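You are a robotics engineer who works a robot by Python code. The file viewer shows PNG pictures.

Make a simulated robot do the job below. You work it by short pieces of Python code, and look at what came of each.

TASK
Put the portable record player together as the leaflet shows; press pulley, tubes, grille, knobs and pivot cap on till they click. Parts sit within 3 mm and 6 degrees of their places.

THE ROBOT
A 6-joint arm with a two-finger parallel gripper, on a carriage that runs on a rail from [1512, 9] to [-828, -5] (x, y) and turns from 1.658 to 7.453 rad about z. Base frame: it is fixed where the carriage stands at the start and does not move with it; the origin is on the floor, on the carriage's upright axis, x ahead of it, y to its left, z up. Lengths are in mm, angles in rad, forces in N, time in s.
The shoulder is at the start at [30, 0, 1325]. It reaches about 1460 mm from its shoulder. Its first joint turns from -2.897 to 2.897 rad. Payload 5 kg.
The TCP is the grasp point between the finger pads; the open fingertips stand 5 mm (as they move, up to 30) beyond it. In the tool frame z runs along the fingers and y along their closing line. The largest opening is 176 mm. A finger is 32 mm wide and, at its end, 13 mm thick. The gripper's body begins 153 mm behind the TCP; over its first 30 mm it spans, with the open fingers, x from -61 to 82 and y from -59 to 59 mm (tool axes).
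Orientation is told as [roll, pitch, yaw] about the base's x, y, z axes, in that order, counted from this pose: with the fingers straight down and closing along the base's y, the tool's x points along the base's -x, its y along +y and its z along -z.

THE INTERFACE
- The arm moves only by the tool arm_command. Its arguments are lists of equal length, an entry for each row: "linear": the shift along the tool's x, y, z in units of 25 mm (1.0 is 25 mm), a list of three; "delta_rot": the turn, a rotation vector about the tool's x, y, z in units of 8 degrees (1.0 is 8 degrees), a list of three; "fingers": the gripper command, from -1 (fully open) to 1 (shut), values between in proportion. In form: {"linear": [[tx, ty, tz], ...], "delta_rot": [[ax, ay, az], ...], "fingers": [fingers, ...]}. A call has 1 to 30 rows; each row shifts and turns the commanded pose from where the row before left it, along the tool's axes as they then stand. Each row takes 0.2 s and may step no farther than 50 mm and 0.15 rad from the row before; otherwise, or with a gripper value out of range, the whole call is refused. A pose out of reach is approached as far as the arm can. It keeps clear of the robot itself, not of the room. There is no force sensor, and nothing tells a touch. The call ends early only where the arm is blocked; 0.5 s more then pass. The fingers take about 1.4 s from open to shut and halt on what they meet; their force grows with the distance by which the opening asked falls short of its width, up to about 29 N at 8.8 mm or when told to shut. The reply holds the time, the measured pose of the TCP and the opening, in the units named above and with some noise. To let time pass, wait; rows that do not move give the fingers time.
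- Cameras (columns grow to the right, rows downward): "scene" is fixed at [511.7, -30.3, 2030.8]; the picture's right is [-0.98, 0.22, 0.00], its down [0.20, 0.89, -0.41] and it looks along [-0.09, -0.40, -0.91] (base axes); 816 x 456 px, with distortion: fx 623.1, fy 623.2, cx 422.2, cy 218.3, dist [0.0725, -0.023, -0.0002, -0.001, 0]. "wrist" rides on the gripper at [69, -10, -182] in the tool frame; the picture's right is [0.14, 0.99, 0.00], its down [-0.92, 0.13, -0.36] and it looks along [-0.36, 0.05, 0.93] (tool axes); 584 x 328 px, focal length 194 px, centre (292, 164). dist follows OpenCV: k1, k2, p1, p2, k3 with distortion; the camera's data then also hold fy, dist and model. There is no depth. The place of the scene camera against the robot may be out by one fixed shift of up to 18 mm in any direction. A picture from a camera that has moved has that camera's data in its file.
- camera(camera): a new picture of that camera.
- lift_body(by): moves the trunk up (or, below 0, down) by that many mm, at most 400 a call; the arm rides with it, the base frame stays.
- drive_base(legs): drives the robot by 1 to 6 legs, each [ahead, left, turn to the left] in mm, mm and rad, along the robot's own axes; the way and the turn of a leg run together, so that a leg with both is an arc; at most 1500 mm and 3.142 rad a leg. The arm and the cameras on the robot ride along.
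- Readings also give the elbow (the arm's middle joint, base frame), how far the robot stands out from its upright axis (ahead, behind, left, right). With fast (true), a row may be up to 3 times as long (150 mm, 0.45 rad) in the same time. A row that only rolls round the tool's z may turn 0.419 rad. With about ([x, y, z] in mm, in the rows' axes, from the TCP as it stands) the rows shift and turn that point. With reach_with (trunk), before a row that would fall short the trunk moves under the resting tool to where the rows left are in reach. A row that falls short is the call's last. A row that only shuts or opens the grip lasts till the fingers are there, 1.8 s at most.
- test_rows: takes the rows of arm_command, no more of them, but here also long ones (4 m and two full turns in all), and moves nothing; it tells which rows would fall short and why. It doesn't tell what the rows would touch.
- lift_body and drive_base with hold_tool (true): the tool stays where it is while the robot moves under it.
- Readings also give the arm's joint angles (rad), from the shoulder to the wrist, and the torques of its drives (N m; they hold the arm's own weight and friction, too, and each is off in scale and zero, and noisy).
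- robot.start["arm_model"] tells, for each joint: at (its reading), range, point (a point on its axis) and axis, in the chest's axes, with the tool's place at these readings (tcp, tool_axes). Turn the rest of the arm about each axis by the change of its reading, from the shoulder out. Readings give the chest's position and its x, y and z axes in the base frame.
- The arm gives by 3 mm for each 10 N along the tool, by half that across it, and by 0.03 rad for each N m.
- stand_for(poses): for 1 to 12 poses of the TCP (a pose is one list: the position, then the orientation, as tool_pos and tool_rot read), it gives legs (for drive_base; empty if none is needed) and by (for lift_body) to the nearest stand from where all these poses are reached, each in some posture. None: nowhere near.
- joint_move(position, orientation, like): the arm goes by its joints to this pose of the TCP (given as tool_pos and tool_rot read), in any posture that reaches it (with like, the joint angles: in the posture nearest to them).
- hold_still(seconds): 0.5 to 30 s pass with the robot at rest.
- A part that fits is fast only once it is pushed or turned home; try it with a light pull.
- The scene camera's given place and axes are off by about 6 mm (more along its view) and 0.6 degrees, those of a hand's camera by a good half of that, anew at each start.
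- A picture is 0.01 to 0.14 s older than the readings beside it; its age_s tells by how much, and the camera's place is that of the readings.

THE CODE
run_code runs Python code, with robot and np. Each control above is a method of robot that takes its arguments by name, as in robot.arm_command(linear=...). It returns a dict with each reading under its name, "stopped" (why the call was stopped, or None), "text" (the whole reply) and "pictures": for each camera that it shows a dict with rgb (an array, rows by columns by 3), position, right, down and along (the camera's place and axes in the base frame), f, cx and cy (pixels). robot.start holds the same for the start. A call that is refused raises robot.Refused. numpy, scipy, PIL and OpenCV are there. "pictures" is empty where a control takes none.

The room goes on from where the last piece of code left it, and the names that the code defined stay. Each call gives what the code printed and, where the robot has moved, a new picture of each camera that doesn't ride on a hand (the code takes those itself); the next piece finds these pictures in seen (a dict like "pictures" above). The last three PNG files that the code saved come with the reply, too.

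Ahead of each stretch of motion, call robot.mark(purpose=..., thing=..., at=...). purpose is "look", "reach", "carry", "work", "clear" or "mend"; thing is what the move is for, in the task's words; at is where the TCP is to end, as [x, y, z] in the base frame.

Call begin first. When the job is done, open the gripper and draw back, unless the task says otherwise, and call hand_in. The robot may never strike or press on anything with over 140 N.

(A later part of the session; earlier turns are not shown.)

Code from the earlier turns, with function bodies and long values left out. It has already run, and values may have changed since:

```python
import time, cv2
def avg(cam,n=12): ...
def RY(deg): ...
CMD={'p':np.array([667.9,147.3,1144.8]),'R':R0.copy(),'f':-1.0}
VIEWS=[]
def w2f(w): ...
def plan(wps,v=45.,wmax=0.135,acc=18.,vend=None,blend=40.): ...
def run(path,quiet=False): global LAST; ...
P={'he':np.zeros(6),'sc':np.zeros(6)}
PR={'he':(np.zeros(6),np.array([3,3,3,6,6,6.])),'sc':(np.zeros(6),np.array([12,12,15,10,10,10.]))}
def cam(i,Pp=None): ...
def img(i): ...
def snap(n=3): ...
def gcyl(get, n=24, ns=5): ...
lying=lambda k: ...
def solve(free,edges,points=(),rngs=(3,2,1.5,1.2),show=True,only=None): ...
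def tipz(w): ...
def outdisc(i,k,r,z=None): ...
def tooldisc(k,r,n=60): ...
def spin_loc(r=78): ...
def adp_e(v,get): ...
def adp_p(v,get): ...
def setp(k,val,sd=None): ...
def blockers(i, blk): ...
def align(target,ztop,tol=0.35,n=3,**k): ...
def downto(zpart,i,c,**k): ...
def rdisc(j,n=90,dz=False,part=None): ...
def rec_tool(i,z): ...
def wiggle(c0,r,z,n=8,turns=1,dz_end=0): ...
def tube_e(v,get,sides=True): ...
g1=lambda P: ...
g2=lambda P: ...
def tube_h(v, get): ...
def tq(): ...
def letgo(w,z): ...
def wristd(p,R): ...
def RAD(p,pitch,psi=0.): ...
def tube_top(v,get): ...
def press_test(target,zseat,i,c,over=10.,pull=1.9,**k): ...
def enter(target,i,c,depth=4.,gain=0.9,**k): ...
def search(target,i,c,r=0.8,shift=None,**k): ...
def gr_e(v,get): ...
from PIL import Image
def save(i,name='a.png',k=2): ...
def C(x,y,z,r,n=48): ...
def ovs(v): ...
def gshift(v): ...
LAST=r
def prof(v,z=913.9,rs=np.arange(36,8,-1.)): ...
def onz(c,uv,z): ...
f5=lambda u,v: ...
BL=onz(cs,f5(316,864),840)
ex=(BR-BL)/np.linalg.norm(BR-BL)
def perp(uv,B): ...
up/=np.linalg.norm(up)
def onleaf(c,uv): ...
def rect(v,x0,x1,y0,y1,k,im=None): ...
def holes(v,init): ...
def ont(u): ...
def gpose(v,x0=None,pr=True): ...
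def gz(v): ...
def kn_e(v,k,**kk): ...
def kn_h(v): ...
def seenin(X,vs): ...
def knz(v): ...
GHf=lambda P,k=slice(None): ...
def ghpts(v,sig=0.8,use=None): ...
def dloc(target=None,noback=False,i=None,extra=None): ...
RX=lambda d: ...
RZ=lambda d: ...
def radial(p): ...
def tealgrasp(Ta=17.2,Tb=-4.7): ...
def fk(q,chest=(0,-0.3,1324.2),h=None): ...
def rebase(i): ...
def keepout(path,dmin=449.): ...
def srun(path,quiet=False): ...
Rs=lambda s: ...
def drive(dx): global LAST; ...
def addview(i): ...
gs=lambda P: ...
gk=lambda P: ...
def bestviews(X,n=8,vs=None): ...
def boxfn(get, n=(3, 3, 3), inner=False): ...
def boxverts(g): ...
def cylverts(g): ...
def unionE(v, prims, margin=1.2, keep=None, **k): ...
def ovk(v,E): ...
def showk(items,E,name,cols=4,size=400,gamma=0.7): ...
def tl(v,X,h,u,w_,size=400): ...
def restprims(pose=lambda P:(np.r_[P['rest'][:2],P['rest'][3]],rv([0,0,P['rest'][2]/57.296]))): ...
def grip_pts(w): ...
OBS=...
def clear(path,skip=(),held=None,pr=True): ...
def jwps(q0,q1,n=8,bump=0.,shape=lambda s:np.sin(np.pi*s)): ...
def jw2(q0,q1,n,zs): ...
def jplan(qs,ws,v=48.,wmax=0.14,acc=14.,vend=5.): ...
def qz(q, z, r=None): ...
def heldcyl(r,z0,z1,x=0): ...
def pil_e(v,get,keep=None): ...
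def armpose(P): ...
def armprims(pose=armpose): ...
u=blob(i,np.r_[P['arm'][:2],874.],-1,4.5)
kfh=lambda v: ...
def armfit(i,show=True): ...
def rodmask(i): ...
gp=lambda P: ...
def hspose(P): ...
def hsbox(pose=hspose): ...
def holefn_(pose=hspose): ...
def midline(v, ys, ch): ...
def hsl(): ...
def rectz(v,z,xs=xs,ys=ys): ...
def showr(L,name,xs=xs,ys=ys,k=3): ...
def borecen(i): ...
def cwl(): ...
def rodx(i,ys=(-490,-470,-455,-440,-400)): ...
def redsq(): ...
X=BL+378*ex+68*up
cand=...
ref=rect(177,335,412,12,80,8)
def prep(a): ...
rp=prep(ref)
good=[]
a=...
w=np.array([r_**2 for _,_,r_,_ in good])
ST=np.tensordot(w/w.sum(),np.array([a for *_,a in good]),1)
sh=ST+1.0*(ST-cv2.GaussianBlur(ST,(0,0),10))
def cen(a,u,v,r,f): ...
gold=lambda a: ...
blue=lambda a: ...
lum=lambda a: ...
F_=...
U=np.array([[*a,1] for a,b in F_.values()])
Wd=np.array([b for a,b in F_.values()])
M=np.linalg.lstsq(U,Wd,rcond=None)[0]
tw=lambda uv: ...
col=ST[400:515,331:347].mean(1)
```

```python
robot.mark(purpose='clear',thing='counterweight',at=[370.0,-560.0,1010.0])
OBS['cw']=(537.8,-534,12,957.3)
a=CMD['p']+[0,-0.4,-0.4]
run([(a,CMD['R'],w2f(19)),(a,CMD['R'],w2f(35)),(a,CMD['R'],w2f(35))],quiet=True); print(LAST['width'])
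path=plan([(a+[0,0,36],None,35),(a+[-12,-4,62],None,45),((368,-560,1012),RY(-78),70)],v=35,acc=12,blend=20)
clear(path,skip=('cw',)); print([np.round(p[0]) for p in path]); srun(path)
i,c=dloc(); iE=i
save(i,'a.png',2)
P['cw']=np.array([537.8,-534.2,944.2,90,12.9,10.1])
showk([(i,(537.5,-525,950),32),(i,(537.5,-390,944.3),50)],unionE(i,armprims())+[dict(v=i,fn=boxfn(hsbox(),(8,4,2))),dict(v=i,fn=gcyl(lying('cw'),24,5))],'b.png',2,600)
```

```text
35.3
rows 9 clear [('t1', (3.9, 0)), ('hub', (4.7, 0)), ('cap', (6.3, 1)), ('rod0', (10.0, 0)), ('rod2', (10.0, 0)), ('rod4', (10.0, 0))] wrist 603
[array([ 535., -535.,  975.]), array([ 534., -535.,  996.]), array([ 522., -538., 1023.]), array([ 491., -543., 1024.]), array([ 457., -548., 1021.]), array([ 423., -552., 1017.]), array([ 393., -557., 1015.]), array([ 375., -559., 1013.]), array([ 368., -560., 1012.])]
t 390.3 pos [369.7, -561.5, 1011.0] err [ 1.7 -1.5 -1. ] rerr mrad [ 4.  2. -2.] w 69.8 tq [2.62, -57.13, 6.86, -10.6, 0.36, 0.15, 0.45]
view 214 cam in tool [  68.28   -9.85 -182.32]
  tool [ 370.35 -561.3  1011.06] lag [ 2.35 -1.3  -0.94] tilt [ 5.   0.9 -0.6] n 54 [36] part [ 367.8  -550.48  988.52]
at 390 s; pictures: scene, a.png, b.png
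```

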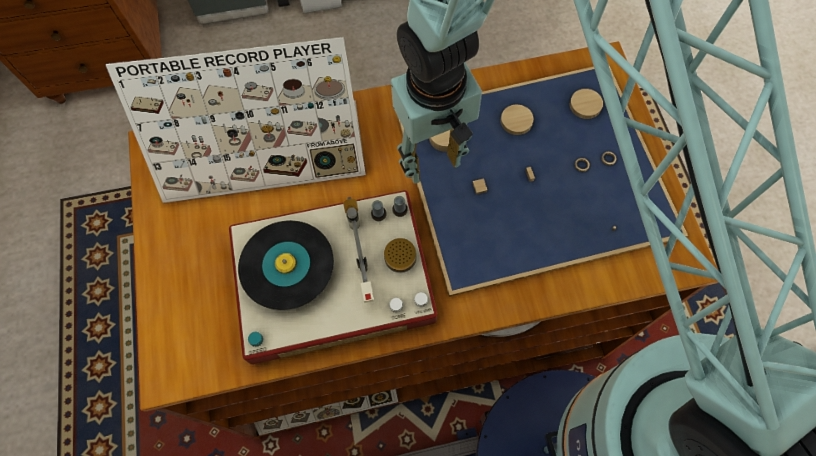

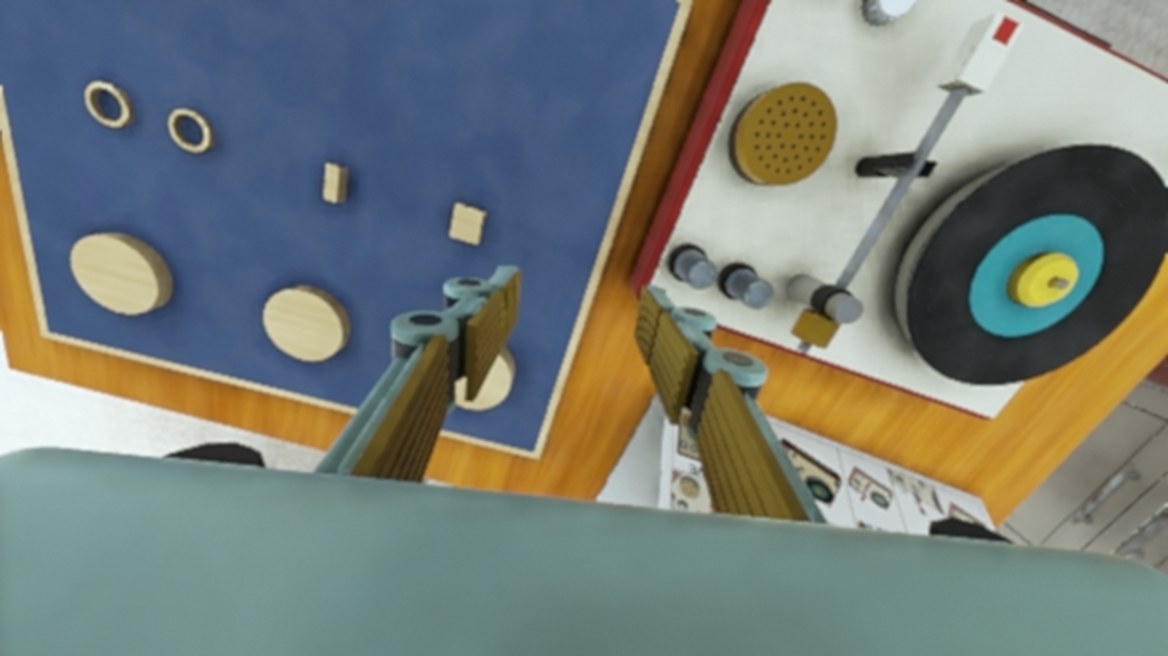

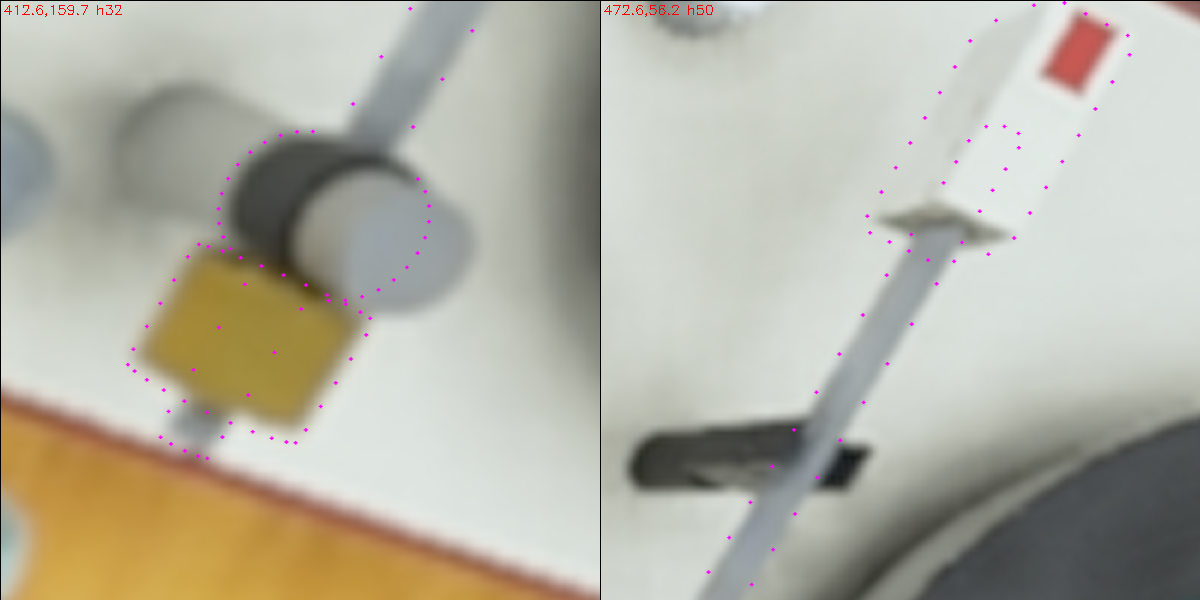

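```python
print([k for k in P if not k.startswith('v') or k=='vol'])
P['cp']=np.array([537.7,-513.2,966.8,9.0])
capf=lambda P:(np.r_[P['cp'][:2],P['cp'][2]-7],np.array([0,0,1.]),P['cp'][3],7.)
its=[];Es=[]
for v in (196,207,214):
    P['cp']=np.array([537.7,-513.2,966.8,9.0]); PR['cp']=(P['cp'].copy(),np.array([0.01,.5,3,.5]))
    E=[dict(v=v,fn=gcyl(capf,48,5),keep=lambda uv,X:(X[:,2]>958))]
    solve(['cp'],E,rngs=(2,1.5,1.2))
    a_=P['cp'].copy()
    # reference: tube t1 top and hub in the same picture
    P['cp']=np.array([487.8,-525.3,958.,10.]); PR['cp']=(P['cp'].copy(),np.array([0.01,.5,3,2]))
    E2=[dict(v=v,fn=gcyl(capf,48,5),keep=lambda uv,X:(X[:,2]>950))]
    solve(['cp'],E2,rngs=(2.5,1.5,1.2)); P['cp']=np.array([537.7,-513.2,966.8,9.0]); Es+=E; its.append((v,(537.7,-513.2,957),24))
showk(its,Es,'a.png',3,450)
for v in range(183,196): print(v,np.round(cam(v).pos),np.round(cam(v).proj(np.array([537.7,-513.2,966.8]))))
```

```text
['he', 'sc', 'x_c1', 'x_c2', 'x_c4', 'x_adp', 'x_plt', 'x_idl', 'x_matc', 'x_tr1', 'x_tr2', 'x_tr3', 'x_tab', 'x_lf', 'x_spt', 'zd', 'deck', 't1', 't2', 'spk', 'mat', 'plat', 'lab', 'rec', 'padw', 'tips', 'spindle', 'pivot', 'restp', 'tone', 'vol', 'speed', 'idlp', 'pulp', 'rhole', 'zt', 'pul', 'idl', 'adp', 'k1', 'spkr', 'trin', 'ztr', 'pshape', 'pulw', 'hp', 'hp2', 'zp', 'idlh', 'w', 'h', 'bush', 'teal', 'table', 'ztab', 'hb', 'platb', 'h4', 'adpt', 'tu1', 'tu2', 'tus', 'ztb', 'gr', 'gt', 'k2', 'ring2', 'grw', 'tl', 'tk', 'rest', 'rs', 'pil', 'cap', 'cw', 'arm', 'as', 'hs', 'hz', 'peg', 'hole']
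n 25 med|r| 0.12
  cp [ 537.7  -512.98  963.95    8.79] +- [0.01 0.11 0.22 0.16]
n 4 med|r| 0.3
  cp [ 487.8  -525.35  959.95    8.56] +- [0.01 0.24 2.03 0.24]
n 20 med|r| 0.28
  cp [ 537.7  -513.1   963.5     8.76] +- [0.01 0.17 0.35 0.22]
n 14 med|r| 0.65
  cp [ 487.8  -525.56  956.45    8.04] +- [0.01 0.24 0.62 0.31]
n 25 med|r| 0.17
  cp [ 537.7  -512.93  963.69    8.92] +- [0.01 0.18 0.45 0.25]
n 10 med|r| 0.81
  cp [ 487.8  -525.18  959.95    9.23] +- [0.01 0.26 1.03 0.3 ]
183 [ 529. -447. 1159.] [289. 158.]
184 [ 528. -446. 1159.] [289. 158.]
185 [-111. -468. 1092.] [1002.  258.]
186 [-111. -471. 1071.] [1102.  277.]
187 [ 527. -445. 1186.] [291. 152.]
188 [ 529. -447. 1179.] [289. 152.]
189 [ 529. -446. 1175.] [289. 153.]
190 [ 529. -446. 1172.] [289. 154.]
191 [ 529. -446. 1184.] [289. 152.]
192 [ 529. -445. 1184.] [289. 152.]
193 [  -8. -457. 1091.] [ 92. 431.]
194 [  -9. -458. 1071.] [ 77. 458.]
195 [  -9. -458. 1071.] [ 78. 458.]
at 390 s; pictures: a.png
```

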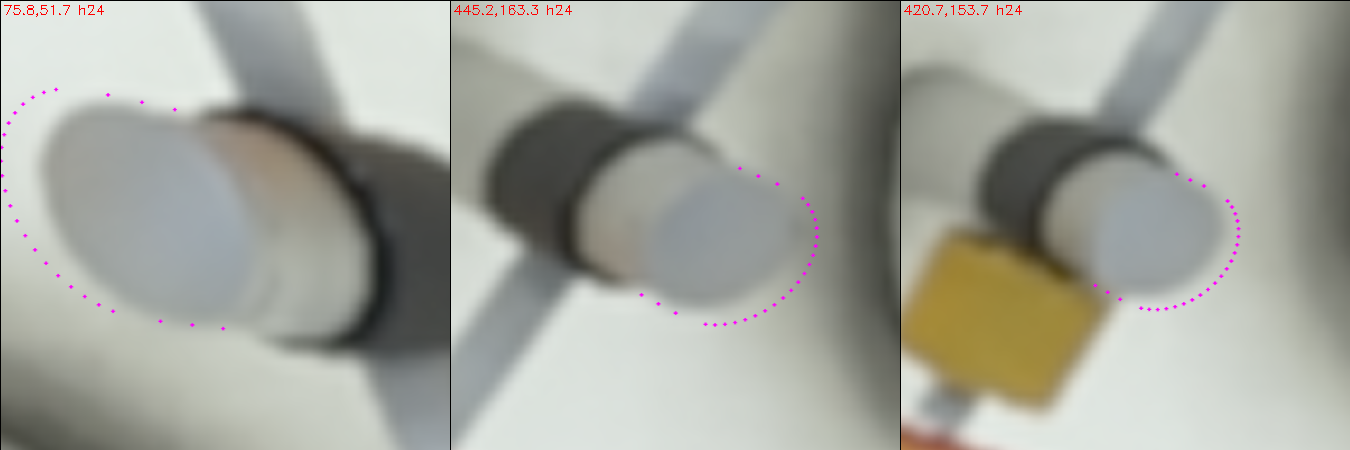

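```python
s0=avg('scene',4)['rgb'].astype(np.float32)
robot.mark(purpose='clear',thing='record player',at=[290.0,-520.0,1120.0])
path=plan([((290,-520,1120),RY(-78),150)],v=40); clear(path); srun(path)
r=robot.hold_still(seconds=3); print(r['width'])
s1=avg('scene',4)['rgb'].astype(np.float32)
i=snap()
a=np.hstack([s0[185:370,220:445],s1[185:370,220:445]]); Image.fromarray(np.clip(a,0,255).astype(np.uint8)).resize((a.shape[1]*3,a.shape[0]*3),Image.LANCZOS).save('a.png')
print(redsq(), np.abs(s0-s1)[215:360,230:400].mean())
a=s1[130:205,150:365]; Image.fromarray(np.clip(a,0,255).astype(np.uint8)).resize((a.shape[1]*6,a.shape[0]*6),Image.LANCZOS).save('b.png')
save(i,'c.png',2)
```

```text
rows 6 clear [('t2', (40.5, 0)), ('t1', (73.0, 0)), ('deck', (91.3, 0)), ('grille', (108.0, 0)), ('cw', (118.9, 0)), ('cap', (122.9, 0))] wrist 555
t 391.9 pos [292.8, -519.8, 1120.5] err [2.8 0.2 0.5] rerr mrad [-3. -8. -1.] w 149.6 tq [1.73, -42.53, 8.36, -13.13, 0.75, -0.09, 0.37]
149.6
view 215 cam in tool [  67.2    -9.02 -183.71]
[367.59 296.3 ] 1.2504462
at 395 s; pictures: scene, a.png, b.png, c.png
```

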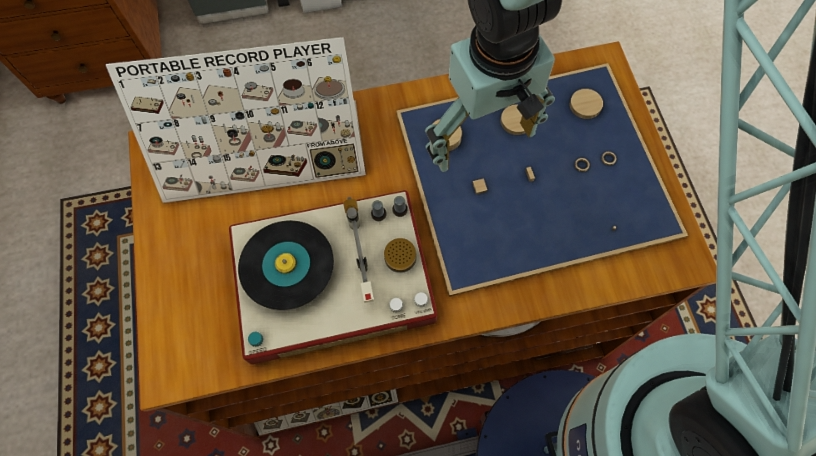

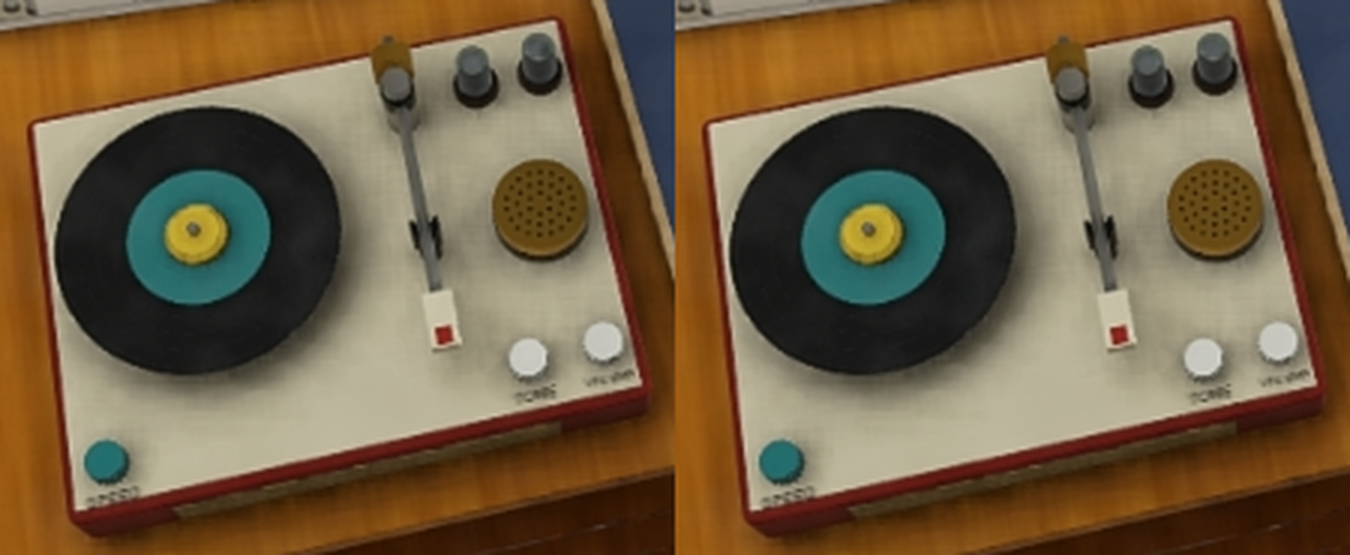

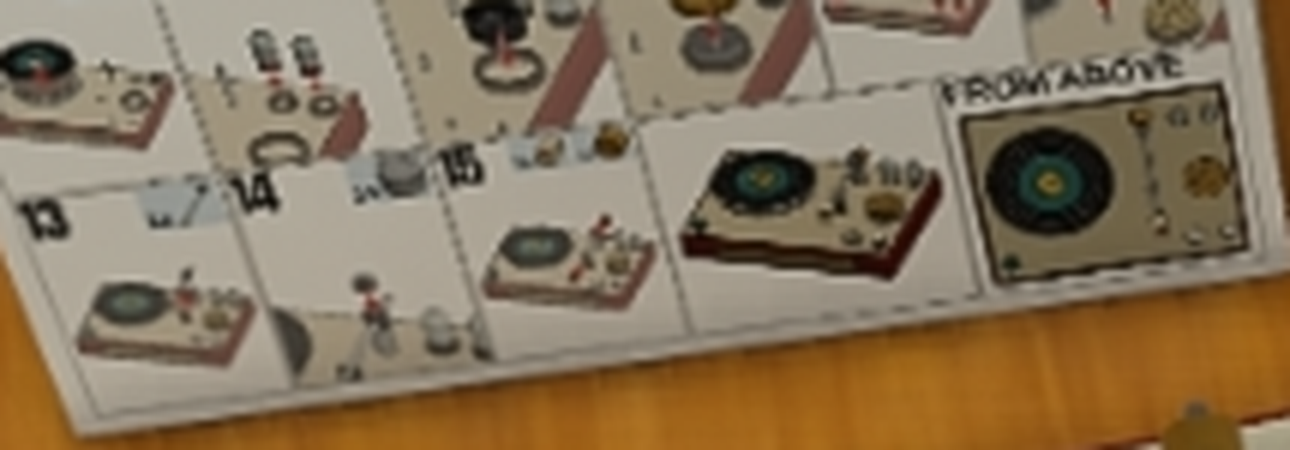

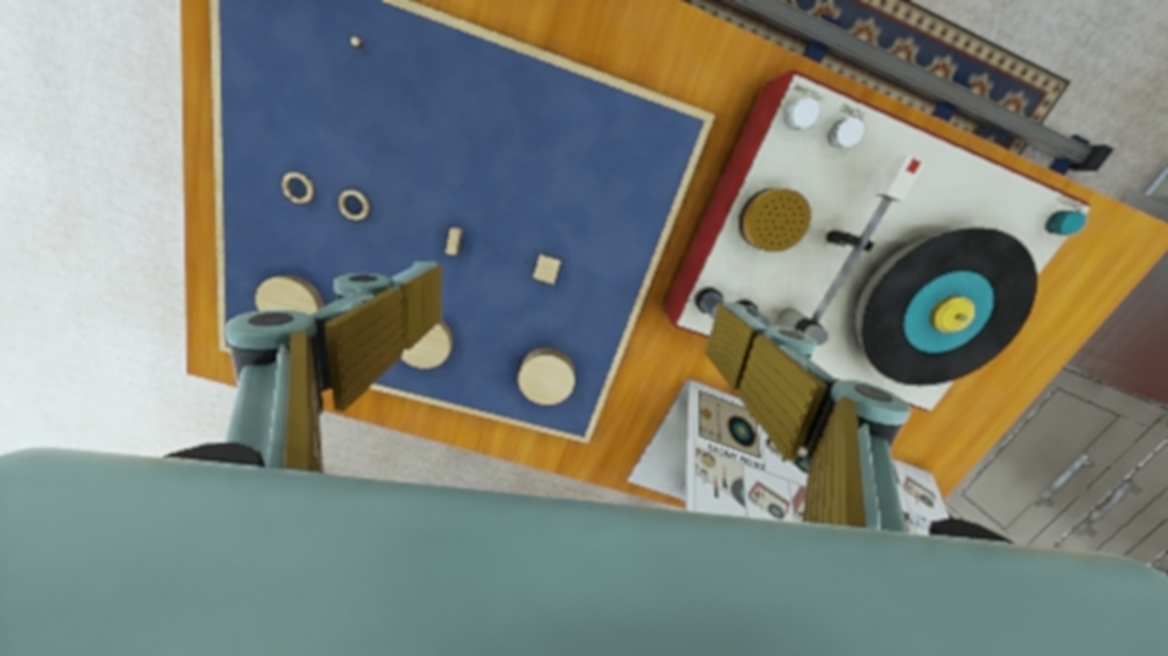

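Request:
hand_in()

```text
Handed in.
```

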